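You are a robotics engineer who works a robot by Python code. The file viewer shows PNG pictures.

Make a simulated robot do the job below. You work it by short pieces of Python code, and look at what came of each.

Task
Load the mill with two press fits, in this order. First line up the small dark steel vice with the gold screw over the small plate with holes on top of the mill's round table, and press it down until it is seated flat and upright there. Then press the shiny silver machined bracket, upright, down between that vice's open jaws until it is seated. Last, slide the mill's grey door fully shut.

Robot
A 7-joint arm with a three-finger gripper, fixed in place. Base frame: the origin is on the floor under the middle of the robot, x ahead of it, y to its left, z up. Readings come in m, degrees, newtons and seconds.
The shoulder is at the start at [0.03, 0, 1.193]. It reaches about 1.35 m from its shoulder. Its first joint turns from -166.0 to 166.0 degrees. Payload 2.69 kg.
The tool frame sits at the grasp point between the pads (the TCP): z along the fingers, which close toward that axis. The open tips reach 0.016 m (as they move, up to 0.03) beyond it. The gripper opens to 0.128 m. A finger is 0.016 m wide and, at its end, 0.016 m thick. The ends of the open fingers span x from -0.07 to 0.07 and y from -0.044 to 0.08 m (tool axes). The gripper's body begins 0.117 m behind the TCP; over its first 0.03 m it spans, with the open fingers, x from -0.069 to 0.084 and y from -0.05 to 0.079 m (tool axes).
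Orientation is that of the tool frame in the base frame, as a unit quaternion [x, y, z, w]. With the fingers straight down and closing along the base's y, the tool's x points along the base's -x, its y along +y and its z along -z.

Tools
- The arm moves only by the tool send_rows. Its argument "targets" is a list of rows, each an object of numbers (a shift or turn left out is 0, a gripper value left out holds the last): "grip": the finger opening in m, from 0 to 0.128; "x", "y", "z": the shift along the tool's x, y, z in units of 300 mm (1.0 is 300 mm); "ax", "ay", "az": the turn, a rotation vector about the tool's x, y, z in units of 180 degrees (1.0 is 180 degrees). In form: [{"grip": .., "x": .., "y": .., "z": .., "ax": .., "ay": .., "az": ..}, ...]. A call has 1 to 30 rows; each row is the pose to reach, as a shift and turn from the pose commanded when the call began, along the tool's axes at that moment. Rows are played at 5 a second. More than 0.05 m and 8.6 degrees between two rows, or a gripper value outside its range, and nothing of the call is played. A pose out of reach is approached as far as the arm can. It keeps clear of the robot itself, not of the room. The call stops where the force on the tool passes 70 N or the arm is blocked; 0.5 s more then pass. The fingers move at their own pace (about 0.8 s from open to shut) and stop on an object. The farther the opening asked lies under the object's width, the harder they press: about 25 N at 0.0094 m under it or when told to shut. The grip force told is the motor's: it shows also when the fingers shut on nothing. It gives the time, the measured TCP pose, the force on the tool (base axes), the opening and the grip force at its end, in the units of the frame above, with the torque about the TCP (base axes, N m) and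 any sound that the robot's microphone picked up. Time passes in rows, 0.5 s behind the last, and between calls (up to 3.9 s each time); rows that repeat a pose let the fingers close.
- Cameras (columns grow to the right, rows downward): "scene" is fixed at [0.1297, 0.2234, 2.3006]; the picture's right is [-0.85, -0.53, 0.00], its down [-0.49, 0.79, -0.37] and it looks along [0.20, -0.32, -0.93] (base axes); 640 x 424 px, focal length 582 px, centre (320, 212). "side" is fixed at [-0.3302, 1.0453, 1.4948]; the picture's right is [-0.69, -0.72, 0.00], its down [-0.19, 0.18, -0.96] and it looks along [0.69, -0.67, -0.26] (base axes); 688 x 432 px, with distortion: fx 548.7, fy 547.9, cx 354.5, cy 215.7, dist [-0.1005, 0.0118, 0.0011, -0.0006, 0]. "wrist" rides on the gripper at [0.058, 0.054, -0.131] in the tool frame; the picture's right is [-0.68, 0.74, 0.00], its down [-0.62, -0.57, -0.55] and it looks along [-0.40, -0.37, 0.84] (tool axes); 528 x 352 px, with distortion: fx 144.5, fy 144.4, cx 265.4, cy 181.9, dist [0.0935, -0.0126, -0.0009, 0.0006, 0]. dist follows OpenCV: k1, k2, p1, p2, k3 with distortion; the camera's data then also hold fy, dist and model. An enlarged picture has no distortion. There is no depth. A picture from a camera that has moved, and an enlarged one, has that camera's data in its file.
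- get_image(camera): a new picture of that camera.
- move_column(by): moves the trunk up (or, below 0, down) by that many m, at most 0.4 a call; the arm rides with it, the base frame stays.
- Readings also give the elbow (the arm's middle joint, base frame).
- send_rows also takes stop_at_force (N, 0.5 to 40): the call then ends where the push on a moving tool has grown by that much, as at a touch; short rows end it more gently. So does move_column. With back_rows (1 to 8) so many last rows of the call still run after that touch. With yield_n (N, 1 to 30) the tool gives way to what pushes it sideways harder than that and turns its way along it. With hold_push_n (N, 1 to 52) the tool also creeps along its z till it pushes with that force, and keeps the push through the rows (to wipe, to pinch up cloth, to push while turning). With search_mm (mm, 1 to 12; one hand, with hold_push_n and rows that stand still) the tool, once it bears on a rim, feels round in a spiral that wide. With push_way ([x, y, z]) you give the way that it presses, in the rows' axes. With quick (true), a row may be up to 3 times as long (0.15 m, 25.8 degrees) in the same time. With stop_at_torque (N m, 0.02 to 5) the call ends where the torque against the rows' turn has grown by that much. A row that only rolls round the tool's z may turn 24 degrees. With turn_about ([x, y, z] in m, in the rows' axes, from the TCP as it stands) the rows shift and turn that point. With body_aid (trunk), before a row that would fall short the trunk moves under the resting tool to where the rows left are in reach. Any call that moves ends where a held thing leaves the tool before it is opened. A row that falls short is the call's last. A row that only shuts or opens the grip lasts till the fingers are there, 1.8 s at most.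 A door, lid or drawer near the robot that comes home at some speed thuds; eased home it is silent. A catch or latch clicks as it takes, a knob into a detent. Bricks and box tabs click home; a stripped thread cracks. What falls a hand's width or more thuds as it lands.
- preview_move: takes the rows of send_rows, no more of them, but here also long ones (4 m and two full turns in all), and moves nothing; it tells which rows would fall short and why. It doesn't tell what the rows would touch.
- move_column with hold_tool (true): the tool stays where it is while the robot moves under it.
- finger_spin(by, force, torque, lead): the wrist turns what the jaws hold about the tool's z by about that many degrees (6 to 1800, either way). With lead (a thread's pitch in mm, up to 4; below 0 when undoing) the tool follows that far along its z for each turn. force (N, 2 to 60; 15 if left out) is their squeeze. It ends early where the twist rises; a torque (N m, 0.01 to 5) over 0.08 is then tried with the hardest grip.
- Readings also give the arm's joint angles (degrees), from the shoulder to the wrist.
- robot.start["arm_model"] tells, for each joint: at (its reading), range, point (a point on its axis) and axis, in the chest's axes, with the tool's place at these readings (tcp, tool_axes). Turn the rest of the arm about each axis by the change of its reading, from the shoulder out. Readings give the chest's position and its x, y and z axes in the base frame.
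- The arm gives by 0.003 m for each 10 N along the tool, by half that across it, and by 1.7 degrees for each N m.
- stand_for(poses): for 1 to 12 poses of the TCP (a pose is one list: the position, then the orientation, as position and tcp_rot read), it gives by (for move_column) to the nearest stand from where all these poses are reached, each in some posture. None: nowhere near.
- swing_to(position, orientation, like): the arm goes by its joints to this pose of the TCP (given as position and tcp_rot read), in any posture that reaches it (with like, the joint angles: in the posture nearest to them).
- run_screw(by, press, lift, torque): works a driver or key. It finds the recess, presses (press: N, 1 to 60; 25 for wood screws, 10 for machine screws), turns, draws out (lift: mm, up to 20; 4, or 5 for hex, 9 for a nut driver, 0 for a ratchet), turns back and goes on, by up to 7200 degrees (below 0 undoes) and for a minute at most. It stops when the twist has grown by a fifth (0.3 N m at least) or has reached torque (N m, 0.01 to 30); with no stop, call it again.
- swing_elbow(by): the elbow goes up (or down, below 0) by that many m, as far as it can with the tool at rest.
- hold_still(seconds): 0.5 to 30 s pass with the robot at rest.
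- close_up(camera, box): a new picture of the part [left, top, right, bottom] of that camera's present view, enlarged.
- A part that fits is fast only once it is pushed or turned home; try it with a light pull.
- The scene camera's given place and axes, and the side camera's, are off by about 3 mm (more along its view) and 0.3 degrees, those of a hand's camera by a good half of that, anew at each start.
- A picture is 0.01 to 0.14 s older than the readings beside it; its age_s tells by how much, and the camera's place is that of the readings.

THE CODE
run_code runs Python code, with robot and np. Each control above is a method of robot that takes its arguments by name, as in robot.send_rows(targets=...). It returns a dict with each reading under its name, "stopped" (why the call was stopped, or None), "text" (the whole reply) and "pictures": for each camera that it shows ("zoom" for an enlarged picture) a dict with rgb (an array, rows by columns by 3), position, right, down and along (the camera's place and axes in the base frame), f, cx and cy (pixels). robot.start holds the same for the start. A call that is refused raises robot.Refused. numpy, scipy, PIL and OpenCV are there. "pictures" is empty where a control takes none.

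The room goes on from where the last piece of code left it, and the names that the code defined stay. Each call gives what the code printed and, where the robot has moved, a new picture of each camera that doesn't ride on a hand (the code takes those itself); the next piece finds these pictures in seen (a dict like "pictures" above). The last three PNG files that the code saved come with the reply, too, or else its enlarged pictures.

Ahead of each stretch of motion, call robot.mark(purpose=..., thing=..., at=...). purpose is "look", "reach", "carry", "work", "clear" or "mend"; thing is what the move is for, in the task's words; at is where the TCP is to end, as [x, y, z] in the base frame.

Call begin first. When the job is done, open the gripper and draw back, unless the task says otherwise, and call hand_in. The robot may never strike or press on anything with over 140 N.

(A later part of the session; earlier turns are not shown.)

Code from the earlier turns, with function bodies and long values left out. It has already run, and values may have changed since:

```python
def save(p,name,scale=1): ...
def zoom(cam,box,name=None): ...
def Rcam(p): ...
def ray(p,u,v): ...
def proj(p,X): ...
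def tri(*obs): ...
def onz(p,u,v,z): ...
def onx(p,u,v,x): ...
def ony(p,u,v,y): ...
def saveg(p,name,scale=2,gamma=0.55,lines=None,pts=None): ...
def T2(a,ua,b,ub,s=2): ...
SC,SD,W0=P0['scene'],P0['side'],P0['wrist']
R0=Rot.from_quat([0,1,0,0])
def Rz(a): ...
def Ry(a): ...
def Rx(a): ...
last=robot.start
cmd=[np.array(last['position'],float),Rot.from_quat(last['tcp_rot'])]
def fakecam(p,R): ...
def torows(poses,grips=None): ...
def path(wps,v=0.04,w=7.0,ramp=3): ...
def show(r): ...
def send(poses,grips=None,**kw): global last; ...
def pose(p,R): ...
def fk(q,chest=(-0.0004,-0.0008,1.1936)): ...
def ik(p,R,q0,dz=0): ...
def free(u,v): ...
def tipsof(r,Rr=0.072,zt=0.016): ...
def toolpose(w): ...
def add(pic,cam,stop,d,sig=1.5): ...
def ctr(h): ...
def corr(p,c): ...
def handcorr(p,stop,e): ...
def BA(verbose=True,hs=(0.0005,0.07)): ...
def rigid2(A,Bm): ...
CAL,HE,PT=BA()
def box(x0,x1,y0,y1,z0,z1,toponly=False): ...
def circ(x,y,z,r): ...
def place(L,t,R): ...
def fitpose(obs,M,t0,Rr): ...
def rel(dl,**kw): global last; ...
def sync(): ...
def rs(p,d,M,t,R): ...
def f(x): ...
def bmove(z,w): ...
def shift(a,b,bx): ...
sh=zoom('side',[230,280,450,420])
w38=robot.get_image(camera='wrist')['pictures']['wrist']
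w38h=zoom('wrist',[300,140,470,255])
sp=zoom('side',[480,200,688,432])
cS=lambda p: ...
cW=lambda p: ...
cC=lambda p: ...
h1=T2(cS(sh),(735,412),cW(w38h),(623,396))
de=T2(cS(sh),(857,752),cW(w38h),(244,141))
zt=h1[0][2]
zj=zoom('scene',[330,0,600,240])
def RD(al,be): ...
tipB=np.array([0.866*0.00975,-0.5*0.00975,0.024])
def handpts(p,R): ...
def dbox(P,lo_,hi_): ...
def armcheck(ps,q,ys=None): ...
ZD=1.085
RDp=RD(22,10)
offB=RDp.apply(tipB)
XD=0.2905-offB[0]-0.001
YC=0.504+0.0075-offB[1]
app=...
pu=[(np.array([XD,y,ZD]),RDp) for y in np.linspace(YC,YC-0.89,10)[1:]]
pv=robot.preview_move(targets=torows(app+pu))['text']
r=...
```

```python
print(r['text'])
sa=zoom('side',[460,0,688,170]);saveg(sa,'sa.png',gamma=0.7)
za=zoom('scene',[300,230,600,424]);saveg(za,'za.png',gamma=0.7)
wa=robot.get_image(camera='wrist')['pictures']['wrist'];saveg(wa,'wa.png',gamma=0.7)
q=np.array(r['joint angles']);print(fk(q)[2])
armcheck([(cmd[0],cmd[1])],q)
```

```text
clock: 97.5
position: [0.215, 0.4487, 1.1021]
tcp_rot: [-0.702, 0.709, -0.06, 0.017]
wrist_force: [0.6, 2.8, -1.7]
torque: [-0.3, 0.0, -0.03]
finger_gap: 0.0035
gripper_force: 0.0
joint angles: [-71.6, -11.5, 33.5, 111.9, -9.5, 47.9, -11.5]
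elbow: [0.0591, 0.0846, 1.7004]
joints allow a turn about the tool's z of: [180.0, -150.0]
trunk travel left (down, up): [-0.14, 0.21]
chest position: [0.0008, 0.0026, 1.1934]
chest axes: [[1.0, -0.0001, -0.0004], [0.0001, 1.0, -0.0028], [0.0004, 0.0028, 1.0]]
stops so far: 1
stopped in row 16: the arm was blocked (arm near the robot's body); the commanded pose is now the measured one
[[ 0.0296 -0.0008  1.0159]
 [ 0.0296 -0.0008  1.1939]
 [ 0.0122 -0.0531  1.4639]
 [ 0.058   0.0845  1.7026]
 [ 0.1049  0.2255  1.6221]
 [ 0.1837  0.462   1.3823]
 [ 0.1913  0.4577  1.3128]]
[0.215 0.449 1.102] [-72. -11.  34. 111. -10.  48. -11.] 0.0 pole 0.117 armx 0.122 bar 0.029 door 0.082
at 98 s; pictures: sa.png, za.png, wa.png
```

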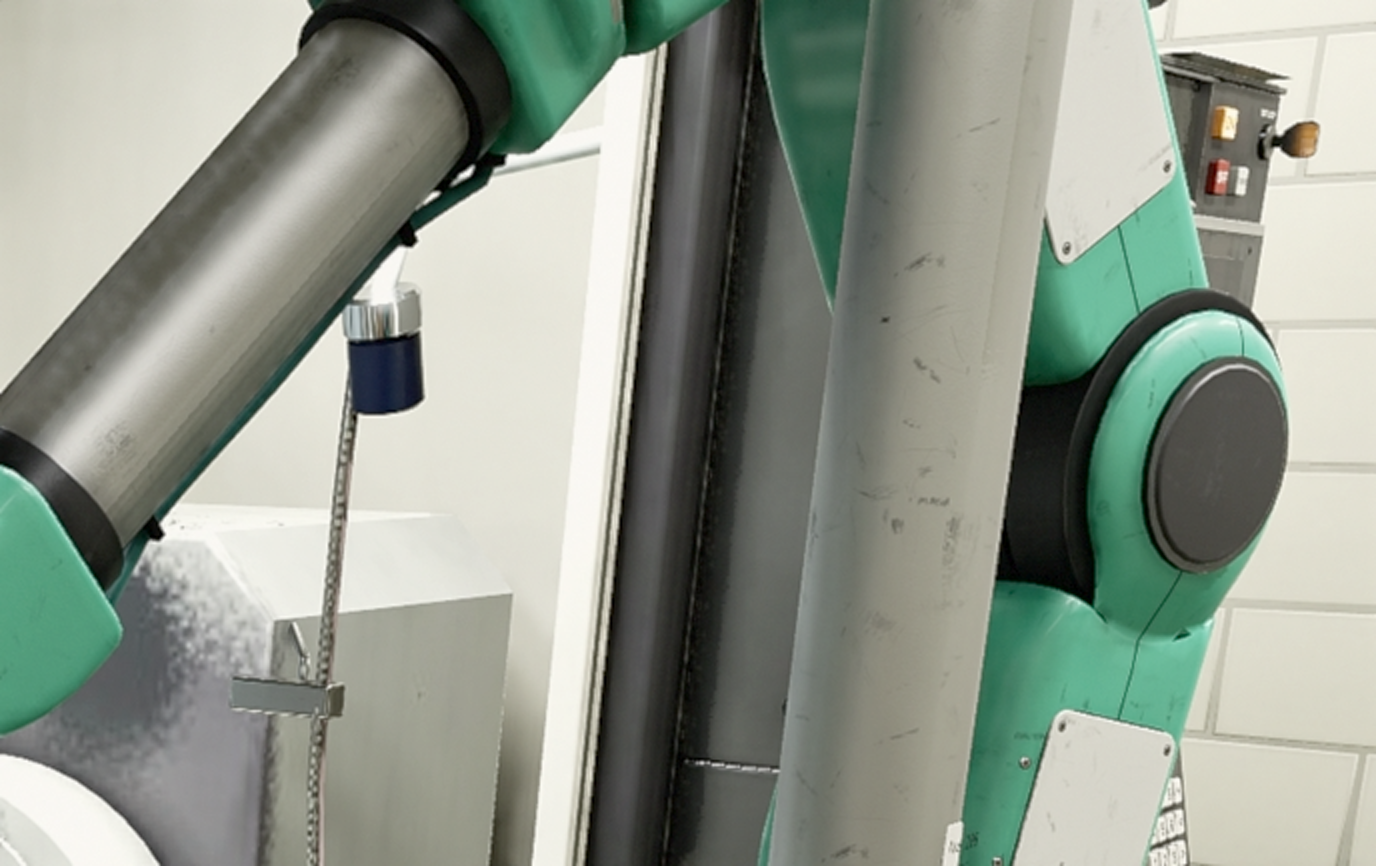

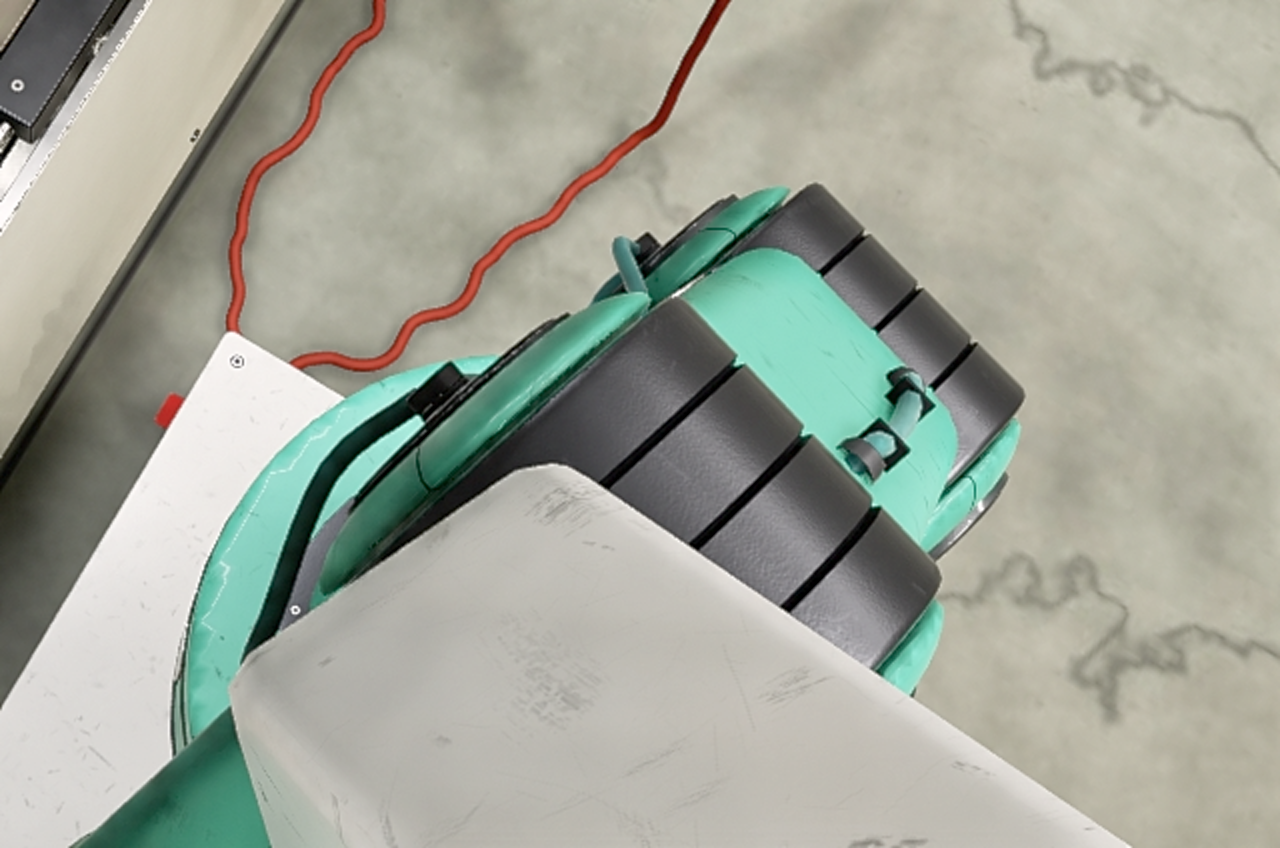

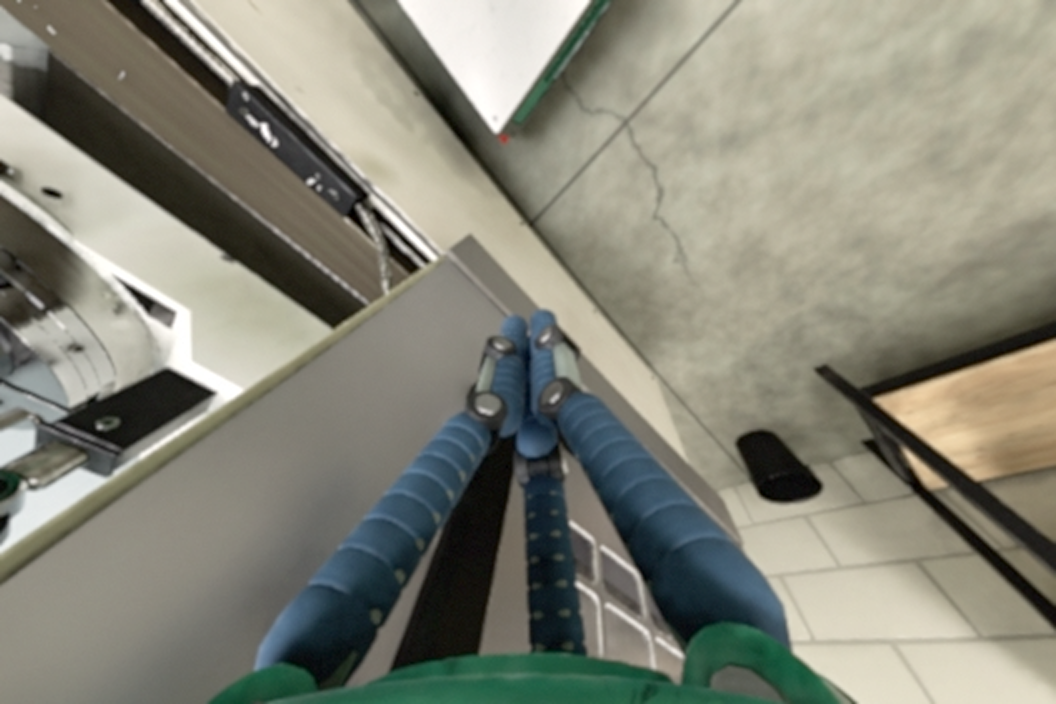

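```python
def RH(th,al,be): return Ry(-be)*Rx(-al)*Rz(th)*R0
def ext(Rr): return 0.016+np.sqrt(0.06**2-(Rr-0.033)**2)-0.0456
def finger(Rr,az):
    e=np.array([np.cos(az),np.sin(az),0]);t_=np.array([-e[1],e[0],0]);z=np.array([0,0,1.]);a=np.linspace(0,2*np.pi,16,endpoint=False)[:,None];P=[];x=ext(Rr)
    for h in np.linspace(x-0.001,x-0.085,12):P.append(e*Rr+z*h+0.008*(np.cos(a)*e+np.sin(a)*t_))
    for h in(x-0.042,x-0.085):
        for w in(-.011,.011):P.append(e*(Rr+.008)+z*h+t_*w+0.007*(np.cos(a)*e+np.sin(a)*z))
    for s in np.linspace(0,1,8):P.append(e*((Rr+.004)*(1-s)+.036*s)+z*((x-.088)*(1-s)-.117*s)+0.0085*(np.cos(a)*e+np.sin(a)*t_))
    return np.concatenate(P)
def bodypts():
    t=np.linspace(0,2*np.pi,36,endpoint=False);P=[]
    for z,r_ in((-0.117,0.052),(-0.135,0.052),(-0.15,0.052),(-0.18,0.052),(-0.24,0.045),(-0.28,0.066),(-0.32,0.055)): P.append(np.c_[r_*np.cos(t),r_*np.sin(t),z+0*t])
    for z in(-0.115,-0.15): P.append(np.c_[0.064+0.02*np.cos(t),0.06+0.02*np.sin(t),z+0*t])
    for z in(-0.125,-0.175): P.append(np.c_[-0.052+0.021*np.cos(t),0.030+0.021*np.sin(t),z+0*t])
    return np.concatenate(P)
BP=bodypts();AZ={'A':np.pi/2,'B':-np.pi/6,'C':7*np.pi/6}
def hookpose(th,al,be,Rr,yface,xc=0.2895):
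    R=RH(th,al,be);e=np.array([np.cos(AZ['C']),np.sin(AZ['C']),0])
    h=np.interp(al,[-3,6],[ext(Rr)-0.08,ext(Rr)-0.003])
    c=R.apply(e*Rr+[0,0,h]);F=R.apply(finger(Rr,AZ['C']));low=R.apply(np.concatenate([finger(Rr,v) for v in AZ.values()]))[:,2].min()
    p=np.array([xc-c[0],0,1.052-F[:,2].min()]);F=F+p;m=(F[:,0]>0.281)&(F[:,0]<0.298)
    p[1]=yface-F[m,1].min();return p,R
def clear(p,R,Rr,dy):
    O=R.apply(np.concatenate([BP,finger(Rr,AZ['A']),finger(Rr,AZ['B'])]))+p;C=R.apply(finger(Rr,AZ['C']))+p
    bar=((.281,.477+dy,1.01),(.298,.504+dy,1.62));so=((.278,.474+dy,1.01),(.34,.507+dy,1.034))
    return 'bar %.3f C %.3f so %.3f door %.3f turret %.3f'%(dbox(O,*bar),dbox(C,*bar),dbox(np.r_[O,C],*so),dbox(np.r_[O,C],(.337,.361+dy,.6),(.39,1.4,2)),np.linalg.norm(O[O[:,2]<1.27,:2]-[.03,0],axis=1).min())
def pole(pts):
    L=np.concatenate([np.linspace(pts[j],pts[j+1],12) for j in(1,2,3)]);return np.linalg.norm(L[:,:2]-[-0.028,0.197],axis=1).min()
qn=np.array(last['joint angles'])
for th in(35,45,55):
  for al in(-15,-22,-28):
    for be in(2,6):
        p,R=hookpose(th,al,be,0.072,0.504);q,e,pts=ik(p+[0,0.012,0],R,qn);print(th,al,be,p.round(3),q[0].round(1),pole(pts).round(3),clear(p,R,0.072,0),'|',clear(p+[0,.012,0],R,0.072,0))
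for al,be,Rr in((22,4,.022),(30,2,.022),(38,2,.022),(38,0,.022),(45,1,.02)):
    q=qn.copy();out=[]
    for yf in np.linspace(0.25,-0.38,16):
        p,R=hookpose(30,al,be,Rr,yf);q,e,pts=ik(p,R,q);out.append([pole(pts),e,q[3],q[1],q[5]])
    out=np.array(out);print(al,be,p.round(3),pts[5].round(3),'pole',out[:,0].min().round(3),'err',out[:,1].max().round(1),'q4',out[:,2].max().round(0),'q2',out[:,3].min().round(0),'q6',out[:,4].min().round(0),q.round(0),clear(p,R,Rr,yf-.504))
```

```text
35 -15 2 [0.22  0.529 1.064] -68.9 0.125 bar 0.008 C 0.000 so 0.030 door 0.030 turret 0.459 | bar 0.006 C 0.011 so 0.040 door 0.030 turret 0.471
35 -15 6 [0.225 0.529 1.06 ] -70.4 0.121 bar 0.016 C 0.000 so 0.030 door 0.028 turret 0.460 | bar 0.017 C 0.011 so 0.040 door 0.028 turret 0.471
35 -22 2 [0.22  0.539 1.064] -67.9 0.128 bar 0.013 C 0.000 so 0.040 door 0.030 turret 0.443 | bar 0.012 C 0.010 so 0.051 door 0.030 turret 0.454
35 -22 6 [0.225 0.538 1.059] -69.4 0.124 bar 0.016 C 0.000 so 0.040 door 0.028 turret 0.439 | bar 0.016 C 0.010 so 0.051 door 0.028 turret 0.450
35 -28 2 [0.22  0.547 1.064] -67.0 0.13 bar 0.013 C 0.000 so 0.049 door 0.030 turret 0.431 | bar 0.013 C 0.010 so 0.059 door 0.030 turret 0.442
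35 -28 6 [0.224 0.546 1.059] -68.5 0.126 bar 0.016 C 0.000 so 0.048 door 0.028 turret 0.427 | bar 0.016 C 0.010 so 0.059 door 0.028 turret 0.438
45 -15 2 [0.222 0.519 1.061] -68.3 0.127 bar 0.009 C 0.000 so 0.032 door 0.029 turret 0.451 | bar 0.005 C 0.011 so 0.043 door 0.029 turret 0.463
45 -15 6 [0.227 0.518 1.057] -69.7 0.123 bar 0.014 C 0.000 so 0.031 door 0.026 turret 0.450 | bar 0.014 C 0.010 so 0.041 door 0.026 turret 0.462
45 -22 2 [0.222 0.53  1.059] -67.3 0.13 bar 0.011 C 0.000 so 0.043 door 0.029 turret 0.436 | bar 0.011 C 0.010 so 0.054 door 0.029 turret 0.447
45 -22 6 [0.227 0.528 1.055] -68.6 0.126 bar 0.013 C 0.000 so 0.041 door 0.026 turret 0.430 | bar 0.013 C 0.009 so 0.052 door 0.026 turret 0.441
45 -28 2 [0.222 0.539 1.058] -66.4 0.132 bar 0.010 C 0.000 so 0.052 door 0.029 turret 0.425 | bar 0.010 C 0.009 so 0.062 door 0.029 turret 0.436
45 -28 6 [0.227 0.537 1.053] -67.7 0.128 bar 0.013 C 0.000 so 0.050 door 0.026 turret 0.382 | bar 0.013 C 0.009 so 0.057 door 0.026 turret 0.393
55 -15 2 [0.227 0.509 1.058] -67.3 0.129 bar 0.006 C 0.000 so 0.033 door 0.028 turret 0.445 | bar 0.004 C 0.009 so 0.044 door 0.028 turret 0.456
55 -15 6 [0.232 0.509 1.054] -68.8 0.125 bar 0.010 C 0.000 so 0.033 door 0.025 turret 0.445 | bar 0.009 C 0.010 so 0.044 door 0.025 turret 0.457
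55 -22 2 [0.227 0.52  1.055] -66.3 0.132 bar 0.006 C 0.000 so 0.044 door 0.028 turret 0.428 | bar 0.006 C 0.008 so 0.048 door 0.028 turret 0.439
55 -22 6 [0.232 0.52  1.051] -67.8 0.128 bar 0.009 C 0.000 so 0.042 door 0.026 turret 0.425 | bar 0.009 C 0.009 so 0.040 door 0.026 turret 0.436
55 -28 2 [0.227 0.53  1.052] -65.4 0.135 bar 0.006 C 0.000 so 0.048 door 0.028 turret 0.383 | bar 0.006 C 0.008 so 0.047 door 0.028 turret 0.394
55 -28 6 [0.232 0.53  1.048] -66.8 0.131 bar 0.008 C 0.000 so 0.040 door 0.026 turret 0.377 | bar 0.008 C 0.008 so 0.040 door 0.026 turret 0.388
22 4 [ 0.266 -0.362  1.08 ] [ 0.248 -0.257  1.339] pole 0.123 err 0.0 q4 144.0 q2 -38.0 q6 20.0 [ 50. -19.  28. 134. -34.  20. -49.] bar 0.017 C 0.000 so 0.021 door 0.023 turret 0.302
30 2 [ 0.267 -0.359  1.08 ] [ 0.258 -0.219  1.322] pole 0.123 err 0.0 q4 143.0 q2 -35.0 q6 24.0 [ 44. -24.  35. 134. -58.  24. -21.] bar 0.017 C 0.000 so 0.021 door 0.013 turret 0.287
38 2 [ 0.267 -0.356  1.079] [ 0.259 -0.184  1.299] pole 0.124 err 0.0 q4 143.0 q2 -33.0 q6 28.0 [ 39. -29.  41. 134. -77.  28.   1.] bar 0.017 C 0.000 so 0.020 door 0.012 turret 0.237
38 0 [ 0.267 -0.356  1.079] [ 0.268 -0.184  1.3  ] pole 0.128 err 0.0 q4 142.0 q2 -32.0 q6 30.0 [ 38. -27.  40. 133. -75.  30.  -1.] bar 0.017 C 0.000 so 0.020 door 0.004 turret 0.242
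45 1 [ 0.269 -0.355  1.077] [ 0.266 -0.157  1.275] pole 0.135 err 0.0 q4 142.0 q2 -31.0 q6 36.0 [ 33. -29.  44. 134. -88.  36.  15.] bar 0.014 C 0.000 so 0.020 door 0.005 turret 0.223
at 98 s; pictures: none, as the robot has not moved
```

```python
for dz in(0,0.06,0.1,0.14,0.18):
  for al,be,Rr in((22,4,.022),(28,4,.022)):
    q=qn.copy();out=[]
    for yf in np.linspace(0.25,-0.38,16):
        p,R=hookpose(30,al,be,Rr,yf);q,e,pts=ik(p,R,q,dz);O=R.apply(np.concatenate([BP]+[finger(Rr,v) for v in AZ.values()]))+p
        rr=np.linalg.norm(O[:,:2]-[0.0,0],axis=1)-0.165
        out.append([pole(pts),e,q[3],q[1],q[5],np.hypot(np.maximum(rr,0),np.maximum(O[:,2]-1.016-dz,0)).min(),pts[3:5,0].max()])
    out=np.array(out);print(dz,al,'pole',out[:,0].min().round(3),'err',out[:,1].max().round(1),'q4',out[:,2].max().round(0),'q2',out[:,3].min().round(0),'q6',out[:,4].min().round(0),'trunk',out[:,5].min().round(3),'armx',out[:,6].max().round(3),q.round(0))
print([onz(cC(SC),u,v,1.0).round(3) for u,v in((343,380),(355,340),(385,313),(420,307))])
HK=hookpose(40,-25,3,0.072,0.504);HK0=(HK[0]+[0,0.014,0],HK[1])
app=path([((0.214,0.492,1.088),RH(68,-14,4.5)),HK0],v=0.02,w=7,ramp=2)
gr=[None]*(len(app)-1)+[0.128];q=qn.copy()
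for p,R in app:
    q,e,pts=ik(p,R,q);print(p.round(3),q.round(1),pole(pts).round(3),clear(p,R,0.00975,0))
for Rr in(.02,.035,.05,.06,.066,.072):print(Rr,clear(*HK0,Rr,0))
print(robot.preview_move(targets=torows(app))['text'])
```

```text
0 22 pole 0.123 err 0.0 q4 144.0 q2 -38.0 q6 20.0 trunk 0.09 armx 0.135 [ 50. -19.  28. 134. -34.  20. -49.]
0 28 pole 0.122 err 0.0 q4 144.0 q2 -37.0 q6 20.0 trunk 0.09 armx 0.145 [ 46. -23.  32. 135. -54.  20. -26.]
0.06 22 pole 0.133 err 0.0 q4 144.0 q2 -33.0 q6 14.0 trunk 0.073 armx 0.152 [ 50. -14.  33. 134. -54.  14. -27.]
0.06 28 pole 0.122 err 0.0 q4 143.0 q2 -33.0 q6 17.0 trunk 0.073 armx 0.16 [ 46. -23.  43. 131. -73.  17.  -7.]
0.1 22 pole 0.132 err 0.0 q4 142.0 q2 -31.0 q6 12.0 trunk 0.049 armx 0.164 [ 50. -15.  42. 130. -69.  12. -12.]
0.1 28 pole 0.119 err 0.0 q4 140.0 q2 -31.0 q6 16.0 trunk 0.04 armx 0.171 [ 46. -24.  52. 126. -84.  16.   5.]
0.14 22 pole 0.126 err 0.0 q4 138.0 q2 -31.0 q6 11.0 trunk 0.009 armx 0.175 [ 50. -18.  53. 124. -81.  11.  -0.]
0.14 28 pole 0.114 err 0.0 q4 136.0 q2 -32.0 q6 16.0 trunk 0.001 armx 0.181 [ 46. -26.  62. 121. -93.  16.  14.]
0.18 22 pole 0.12 err 0.0 q4 133.0 q2 -32.0 q6 11.0 trunk 0.0 armx 0.185 [ 50. -21.  64. 117. -89.  11.   9.]
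0.18 28 pole 0.111 err 0.0 q4 132.0 q2 -32.0 q6 17.0 trunk 0.0 armx 0.194 [  46.  -27.   71.  116. -100.   17.   22.]
[array([0.155, 0.078, 1.   ]), array([ 0.176, -0.009,  1.   ]), array([ 0.148, -0.097,  1.   ]), array([ 0.087, -0.15 ,  1.   ])]
[0.215 0.452 1.101] [-71.3 -11.4  33.8 111.7  -8.5  46.3 -10.4] 0.118 bar 0.029 C 0.046 so 0.066 door 0.082 turret 0.390
[0.214 0.461 1.099] [-70.5 -12.4  34.5 112.4  -6.2  42.5  -8.2] 0.12 bar 0.028 C 0.045 so 0.064 door 0.081 turret 0.393
[0.214 0.471 1.096] [-69.8 -13.5  35.4 113.1  -3.4  37.9  -5.6] 0.123 bar 0.027 C 0.044 so 0.061 door 0.079 turret 0.398
[0.214 0.482 1.092] [-69.3 -14.5  36.4 113.9  -0.5  32.9  -3.1] 0.124 bar 0.026 C 0.041 so 0.059 door 0.078 turret 0.405
[0.214 0.494 1.087] [-68.9 -15.2  37.6 114.4   2.6  28.2  -0.6] 0.125 bar 0.025 C 0.039 so 0.056 door 0.078 turret 0.414
[0.215 0.507 1.082] [-68.4 -14.7  38.4 113.9   6.9  25.6   1.6] 0.126 bar 0.022 C 0.034 so 0.054 door 0.073 turret 0.429
[0.216 0.52  1.076] [-68.  -14.2  39.4 113.3  11.6  22.8   3.3] 0.128 bar 0.019 C 0.029 so 0.053 door 0.069 turret 0.444
[0.219 0.534 1.069] [-67.7 -13.7  40.9 112.4  16.9  19.9   4.4] 0.128 bar 0.016 C 0.025 so 0.056 door 0.065 turret 0.452
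[0.221 0.546 1.063] [-67.6 -13.5  42.6 111.3  22.1  17.4   4.8] 0.129 bar 0.014 C 0.022 so 0.058 door 0.063 turret 0.442
[0.222 0.552 1.06 ] [-67.6 -13.5  43.4 110.7  24.4  16.5   4.8] 0.129 bar 0.013 C 0.021 so 0.058 door 0.062 turret 0.444
0.02 bar 0.013 C 0.021 so 0.054 door 0.062 turret 0.444
0.035 bar 0.013 C 0.021 so 0.052 door 0.062 turret 0.444
0.05 bar 0.013 C 0.017 so 0.054 door 0.050 turret 0.444
0.06 bar 0.013 C 0.014 so 0.055 door 0.040 turret 0.444
0.066 bar 0.013 C 0.013 so 0.057 door 0.035 turret 0.444
0.072 bar 0.013 C 0.011 so 0.058 door 0.029 turret 0.444
every row is in reach
at 98 s; pictures: scene, side
```

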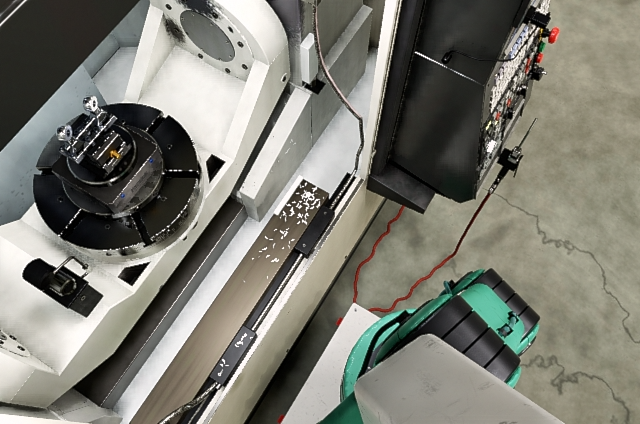

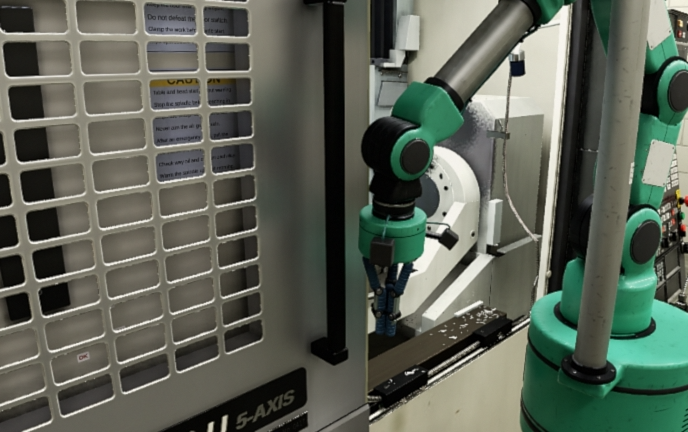

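```python
robot.mark(purpose='reach',thing="handle of the mill's grey door",at=HK0[0].tolist())
r=send(app,[None]*(len(app)-2)+[0.128]*2)
w40=zoom('wrist',[170,110,400,310]);saveg(cW(w40),'w40.png',gamma=0.5,lines=box(281,298,477,504,1033,1200)+box(278.5,337,474.5,506.5,1012,1033))
s40=zoom('side',[190,200,450,390]);saveg(s40,'s40.png',gamma=0.55)
t,R=toolpose(w40);print(t-HK0[0],(R*HK0[1].inv()).as_rotvec(degrees=True),clear(t,R,0.072,0))
```

```text
{'stopped': None, 'clock': 100.7, 'position': [0.2218, 0.548, 1.0628], 'tcp_rot': [-0.339, 0.916, 0.193, 0.097], 'wrist_force': [-0.9, 0.2, 0.9], 'torque': [0.0, -0.01, 0.01], 'finger_gap': 0.1276, 'gripper_force': 0.1, 'joint angles': [-67.4, -13.7, 42.5, 111.7, 24.5, 16.7, 4.7], 'elbow': [0.0714, 0.1, 1.6803], 'chest position': [0.0001, 0.0004, 1.1935]}
{"joints allow a turn about the tool's z of": [50.0, -190.0], 'stops so far': 1}
[-0.0006 -0.0043  0.0009] [-0.0434  0.0291  0.1617] bar 0.013 C 0.008 so 0.054 door 0.029 turret 0.440
at 101 s; pictures: scene, side, w40.png, s40.png
```

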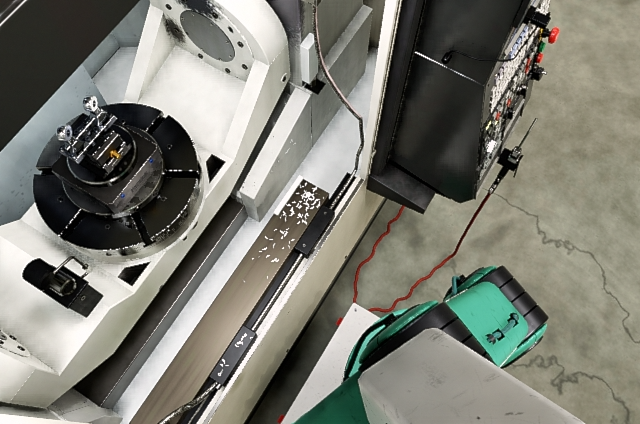

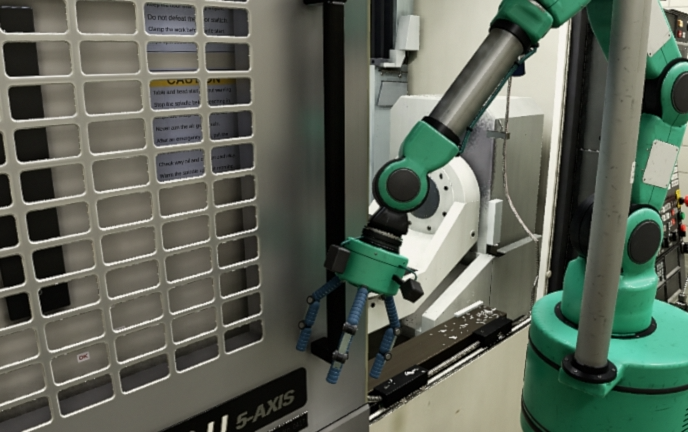

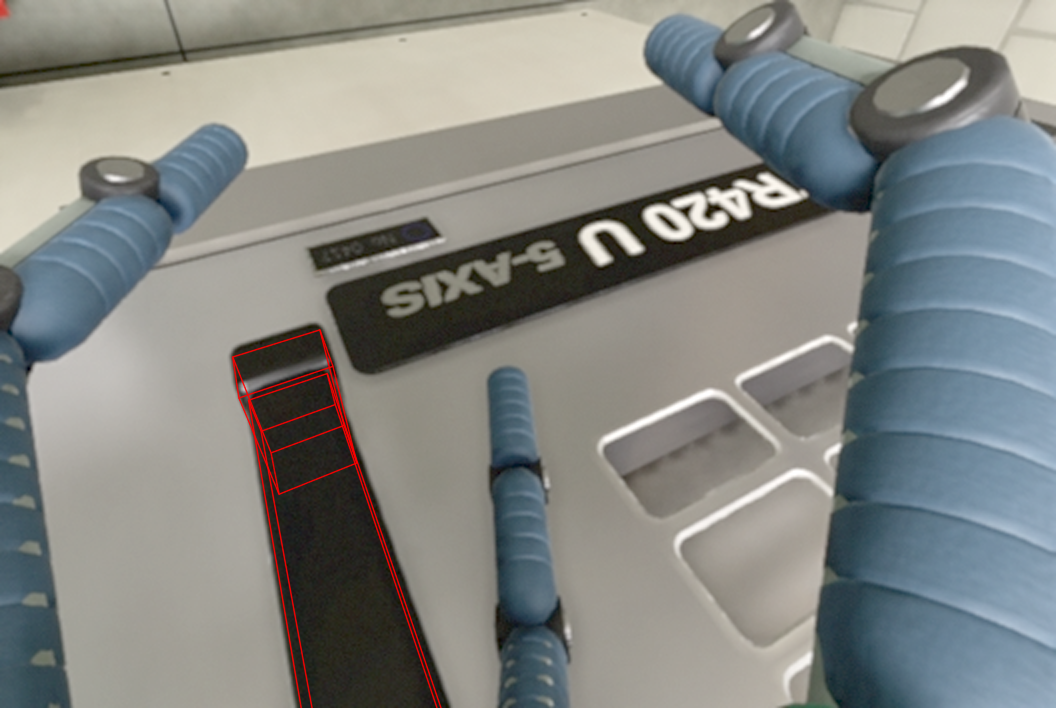

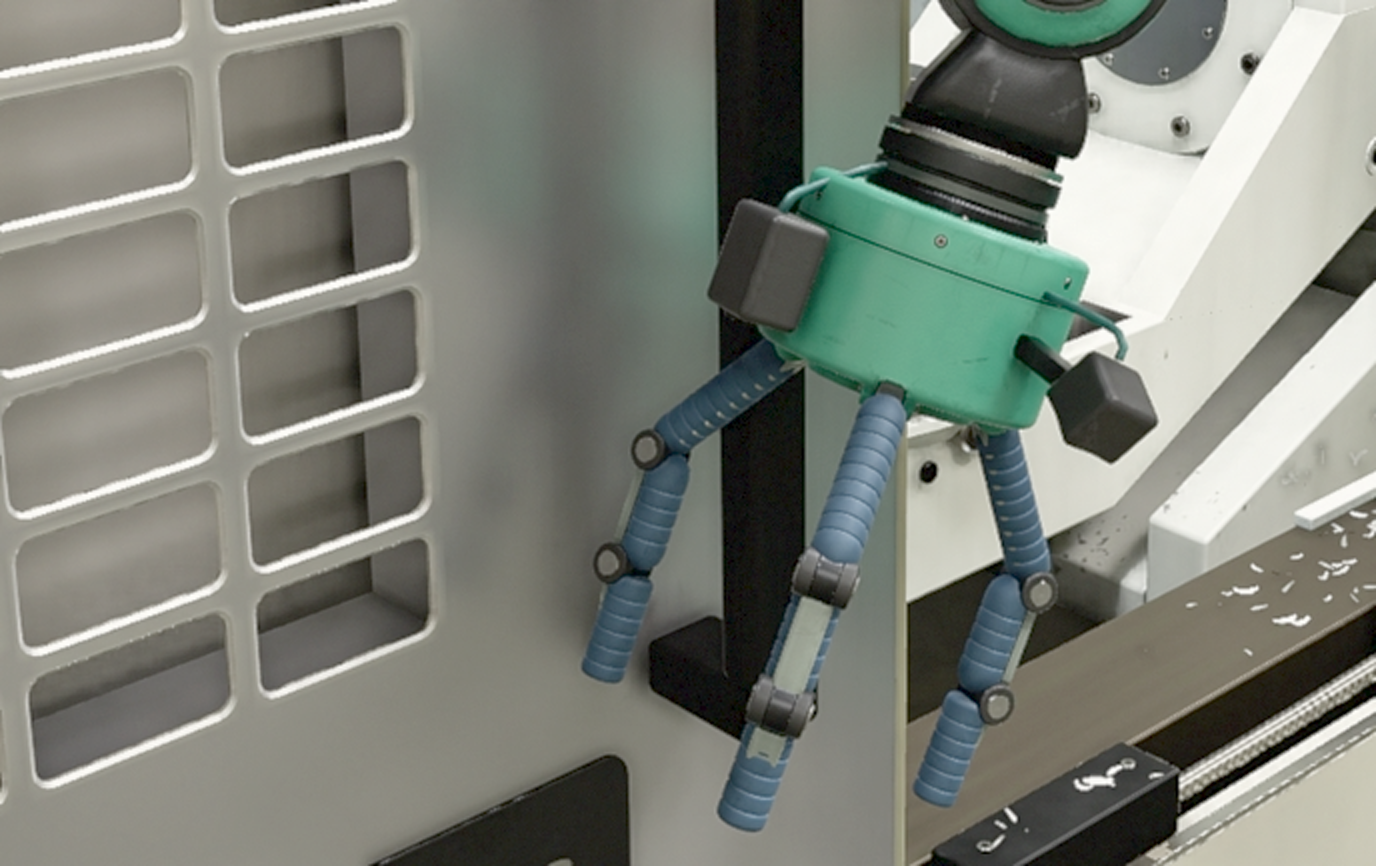

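```python
cmd[0]=cmd[0]+[-0.0004,-0.004,0.001]
robot.mark(purpose='work',thing="slide the mill's grey door shut",at=[0.266,-0.35,1.08])
ps=[hookpose(40,al,3,0.072,yf) for yf,al in zip(0.514-np.arange(1,10)*0.005,np.linspace(-24,-16,9))]
r=send(ps,stop_at_force=40)
w41=zoom('wrist',[170,110,400,310]);saveg(cW(w41),'w41.png',gamma=0.5,lines=box(281,298,477-35,504-35,1033,1200))
s41=zoom('side',[190,200,450,390]);saveg(s41,'s41.png',gamma=0.55)
t,R=toolpose(w41);print(t-cmd[0],(R*cmd[1].inv()).as_rotvec(degrees=True));print(r['text'])
```

```text
{'stopped': None, 'clock': 103.6, 'position': [0.2223, 0.493, 1.0591], 'tcp_rot': [-0.354, 0.927, 0.104, 0.066], 'wrist_force': [-3.6, 9.0, -5.9], 'torque': [-0.81, -0.06, 0.45], 'finger_gap': 0.1268, 'gripper_force': 0.0, 'joint angles': [-67.1, -11.5, 36.3, 115.7, 6.8, 25.7, 19.6], 'elbow': [0.0699, 0.0951, 1.6948], 'chest position': [-0.0002, 0.0016, 1.1933]}
{"joints allow a turn about the tool's z of": [130.0, -190.0], 'stops so far': 1}
[ 0.0003  0.0014 -0.0029] [-2.0322 -0.1914  1.4763]
clock: 103.6
position: [0.2223, 0.493, 1.0591]
tcp_rot: [-0.354, 0.927, 0.104, 0.066]
wrist_force: [-3.6, 9.0, -5.9]
torque: [-0.81, -0.06, 0.45]
finger_gap: 0.1268
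gripper_force: 0.0
joint angles: [-67.1, -11.5, 36.3, 115.7, 6.8, 25.7, 19.6]
elbow: [0.0699, 0.0951, 1.6948]
joints allow a turn about the tool's z of: [130.0, -190.0]
trunk travel left (down, up): [-0.14, 0.21]
chest position: [-0.0002, 0.0016, 1.1933]
chest axes: [[1.0, -0.0001, 0.0002], [0.0001, 1.0, -0.0009], [-0.0002, 0.0009, 1.0]]
stops so far: 1
at 104 s; pictures: scene, side, w41.png, s41.png
```

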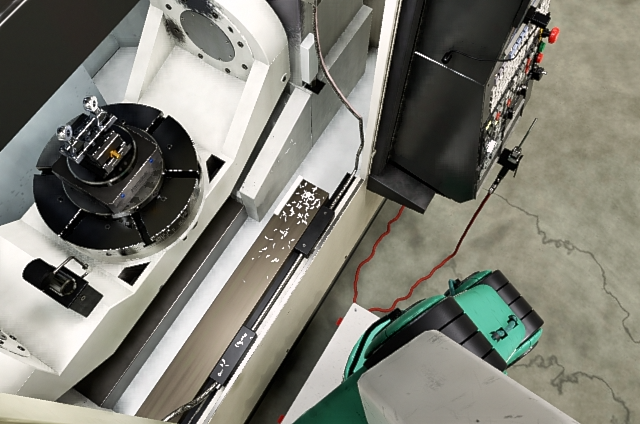

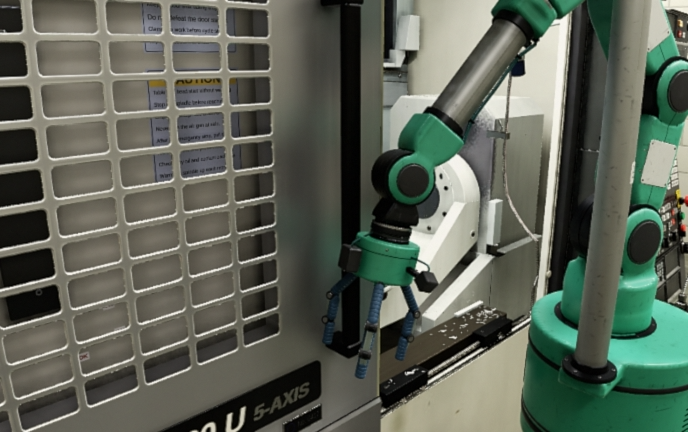

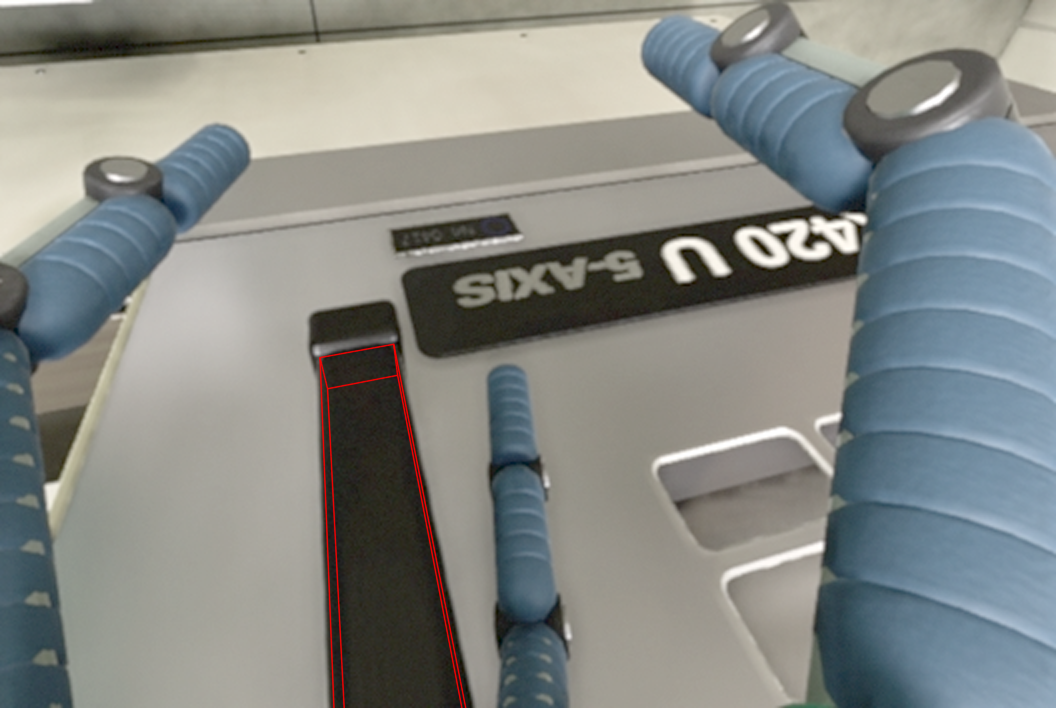

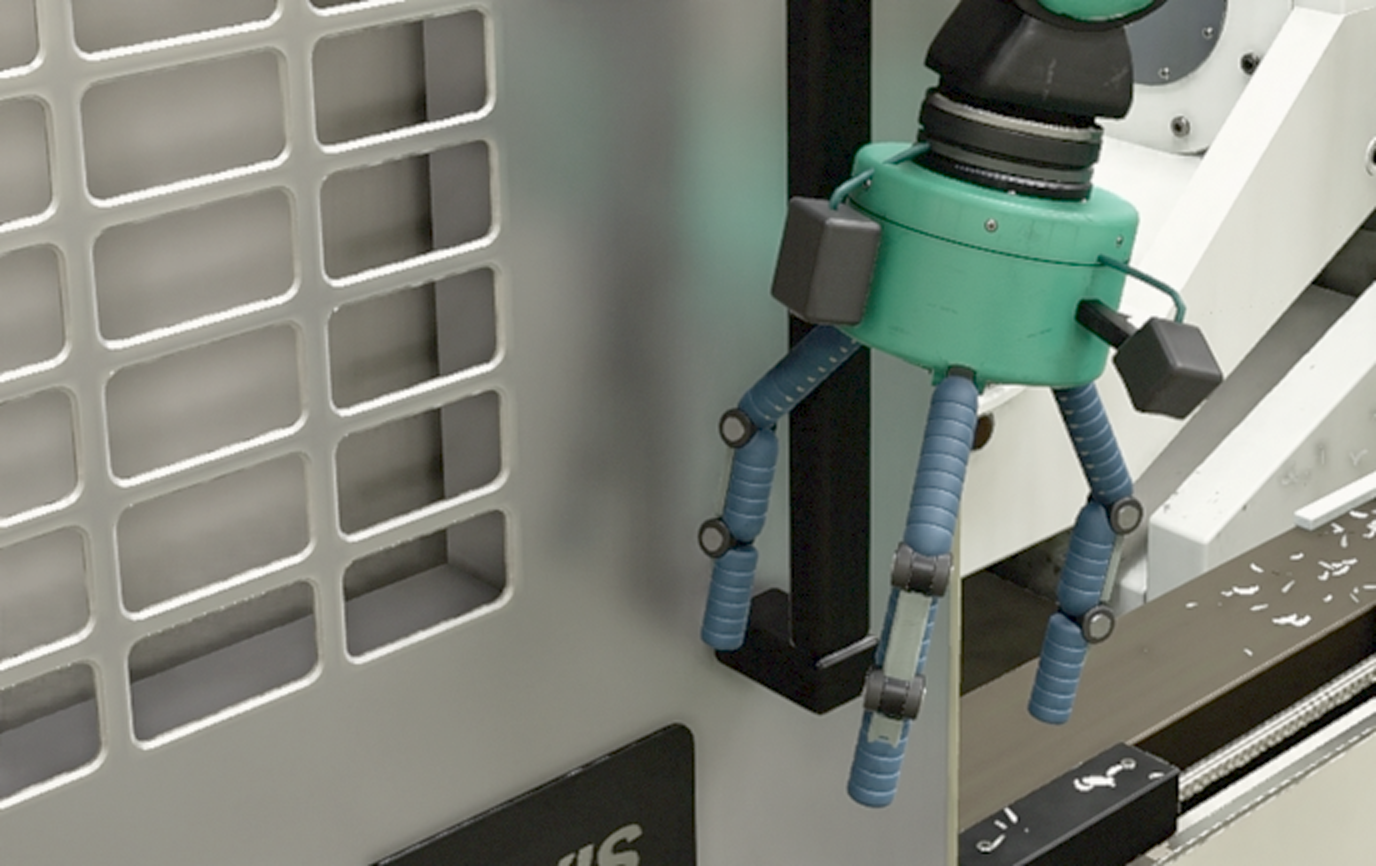

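```python
def prof(n,ramp=3):
    sp=np.array([min(1,(i+0.7)/ramp,(n-i-0.3)/ramp) for i in range(n)]);return np.cumsum(sp)/sp.sum()
yfs=0.469+(0.03-0.469)*prof(23)
fal=lambda y:np.interp(-y,[-.469,-.24],[-16,22]);fth=lambda y:np.interp(-y,[-.36,-.18],[40,30]);fR=lambda y:np.interp(-y,[-.30,-.05],[.072,.022]);fbe=lambda y:np.interp(-y,[-.469,-.40,-.2],[3,5,4])
ps=[hookpose(fth(y),fal(y),fbe(y),fR(y),y,0.2905) for y in yfs];gr=[min(0.128,2*(fR(y)-0.008)) for y in yfs]
q=np.array(last['joint angles'])
for y,(p,R) in zip(yfs,ps):
    q,e,pts=ik(p,R,q);print(round(y,3),p.round(3),q.round(0),pole(pts).round(3),clear(p,R,fR(y),y-.504))
rest=[hookpose(30,22,4,0.022,y,0.2905) for y in np.linspace(-0.03,-0.38,7)]
print(robot.preview_move(targets=torows(ps+rest))['text'])
```

```text
0.464 [0.223 0.483 1.061] [-66. -13.  37. 117.   8.  24.  19.] 0.132 bar 0.012 C 0.000 so 0.031 door 0.028 turret 0.418
0.452 [0.224 0.468 1.061] [-66. -13.  36. 118.   5.  26.  22.] 0.132 bar 0.012 C 0.000 so 0.028 door 0.027 turret 0.406
0.432 [0.224 0.444 1.061] [-66. -14.  36. 119.   1.  29.  25.] 0.133 bar 0.011 C 0.000 so 0.024 door 0.027 turret 0.386
0.411 [0.225 0.417 1.061] [-66. -15.  35. 120.  -3.  32.  28.] 0.133 bar 0.013 C 0.000 so 0.021 door 0.027 turret 0.365
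0.389 [0.225 0.391 1.061] [-66. -16.  35. 122.  -6.  35.  30.] 0.134 bar 0.014 C 0.000 so 0.019 door 0.027 turret 0.344
0.368 [0.223 0.366 1.062] [-65. -16.  34. 123.  -8.  38.  31.] 0.135 bar 0.016 C 0.000 so 0.018 door 0.029 turret 0.324
0.346 [0.22  0.344 1.063] [-65. -17.  34. 124.  -9.  41.  33.] 0.135 bar 0.020 C 0.000 so 0.019 door 0.032 turret 0.306
0.325 [0.218 0.325 1.064] [-65. -17.  34. 124. -11.  45.  36.] 0.135 bar 0.022 C 0.000 so 0.019 door 0.033 turret 0.290
0.303 [0.218 0.306 1.064] [-65. -16.  33. 124. -12.  48.  38.] 0.135 bar 0.025 C 0.000 so 0.020 door 0.033 turret 0.275
0.282 [0.221 0.288 1.068] [-65. -16.  33. 124. -13.  51.  39.] 0.137 bar 0.027 C 0.000 so 0.020 door 0.034 turret 0.267
0.26 [0.225 0.27  1.071] [-64. -15.  33. 125. -15.  54.  40.] 0.139 bar 0.029 C 0.000 so 0.020 door 0.034 turret 0.260
0.239 [0.229 0.252 1.073] [-63. -15.  33. 125. -16.  57.  42.] 0.141 bar 0.033 C 0.000 so 0.021 door 0.034 turret 0.252
0.217 [0.234 0.232 1.075] [-61. -17.  33. 126. -17.  56.  42.] 0.146 bar 0.031 C 0.000 so 0.021 door 0.034 turret 0.244
0.196 [0.238 0.212 1.076] [-59. -18.  33. 128. -17.  56.  41.] 0.151 bar 0.030 C 0.000 so 0.021 door 0.034 turret 0.235
0.174 [0.242 0.192 1.077] [-57. -20.  33. 130. -18.  56.  40.] 0.156 bar 0.028 C 0.000 so 0.021 door 0.034 turret 0.228
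0.153 [0.246 0.171 1.079] [-54. -22.  32. 132. -19.  55.  39.] 0.162 bar 0.027 C 0.000 so 0.021 door 0.034 turret 0.222
0.131 [0.251 0.149 1.079] [-52. -23.  32. 133. -20.  55.  37.] 0.168 bar 0.024 C 0.000 so 0.021 door 0.034 turret 0.217
0.11 [0.255 0.128 1.08 ] [-48. -25.  32. 135. -21.  54.  34.] 0.175 bar 0.022 C 0.000 so 0.021 door 0.034 turret 0.212
0.088 [0.259 0.106 1.08 ] [-45. -26.  32. 136. -23.  54.  32.] 0.181 bar 0.021 C 0.000 so 0.021 door 0.030 turret 0.198
0.067 [0.264 0.085 1.08 ] [-41. -27.  31. 138. -24.  53.  29.] 0.187 bar 0.019 C 0.000 so 0.021 door 0.026 turret 0.184
0.047 [0.267 0.065 1.08 ] [-38. -28.  31. 139. -25.  52.  27.] 0.192 bar 0.016 C 0.000 so 0.021 door 0.022 turret 0.173
0.035 [0.267 0.053 1.08 ] [-36. -29.  31. 140. -26.  52.  25.] 0.195 bar 0.016 C 0.000 so 0.021 door 0.022 turret 0.165
0.03 [0.267 0.048 1.08 ] [-35. -30.  31. 140. -26.  52.  24.] 0.196 bar 0.016 C 0.000 so 0.021 door 0.022 turret 0.162
every row is in reach
at 104 s; pictures: scene, side
```

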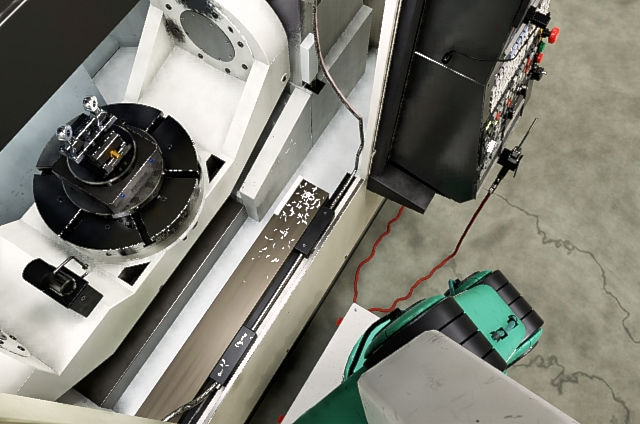

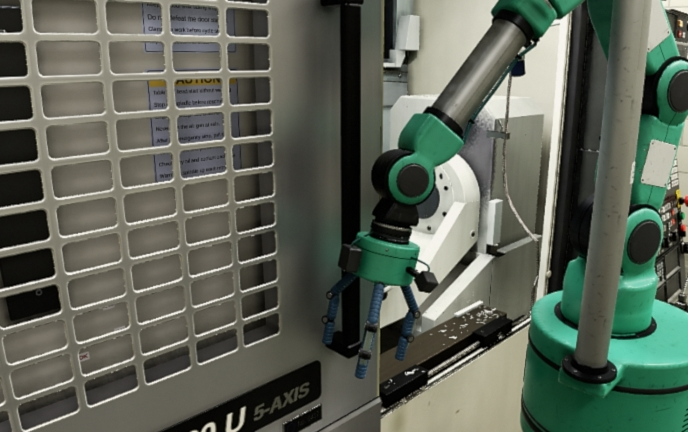

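```python
r=send(ps,gr)
w42=zoom('wrist',[170,110,400,310]);saveg(cW(w42),'w42.png',gamma=0.5,lines=box(281,298,3,30,1033,1200))
s42=zoom('side',[400,130,600,300]);saveg(s42,'s42.png',gamma=0.55)
t,R=toolpose(w42);print(t-cmd[0],(R*cmd[1].inv()).as_rotvec(degrees=True),'tip C',t+R.apply([-.866*.022,-.011,.026]));print(r['text'])
```

```text
{'stopped': None, 'clock': 108.6, 'position': [0.2684, 0.0516, 1.0816], 'tcp_rot': [-0.252, 0.949, -0.187, -0.016], 'wrist_force': [-1.3, 12.2, -3.8], 'torque': [0.36, 0.12, 0.24], 'finger_gap': 0.0275, 'gripper_force': 0.1, 'joint angles': [-34.8, -29.8, 30.1, 140.1, -25.2, 51.9, 22.9], 'elbow': [-0.0465, -0.0528, 1.7076], 'chest position': [-0.0004, 0.0009, 1.1907]}
{"joints allow a turn about the tool's z of": [150.0, -190.0], 'stops so far': 1}
[0.0026 0.0038 0.0004] [0.729  0.2875 0.6605] tip C [0.293  0.0427 1.0573]
clock: 108.6
position: [0.2684, 0.0516, 1.0816]
tcp_rot: [-0.252, 0.949, -0.187, -0.016]
wrist_force: [-1.3, 12.2, -3.8]
torque: [0.36, 0.12, 0.24]
finger_gap: 0.0275
gripper_force: 0.1
joint angles: [-34.8, -29.8, 30.1, 140.1, -25.2, 51.9, 22.9]
elbow: [-0.0465, -0.0528, 1.7076]
joints allow a turn about the tool's z of: [150.0, -190.0]
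trunk travel left (down, up): [-0.14, 0.21]
chest position: [-0.0004, 0.0009, 1.1907]
chest axes: [[1.0, -0.0001, 0.0], [0.0001, 1.0, -0.0006], [0.0, 0.0006, 1.0]]
stops so far: 1
at 109 s; pictures: scene, side, w42.png, s42.png
```

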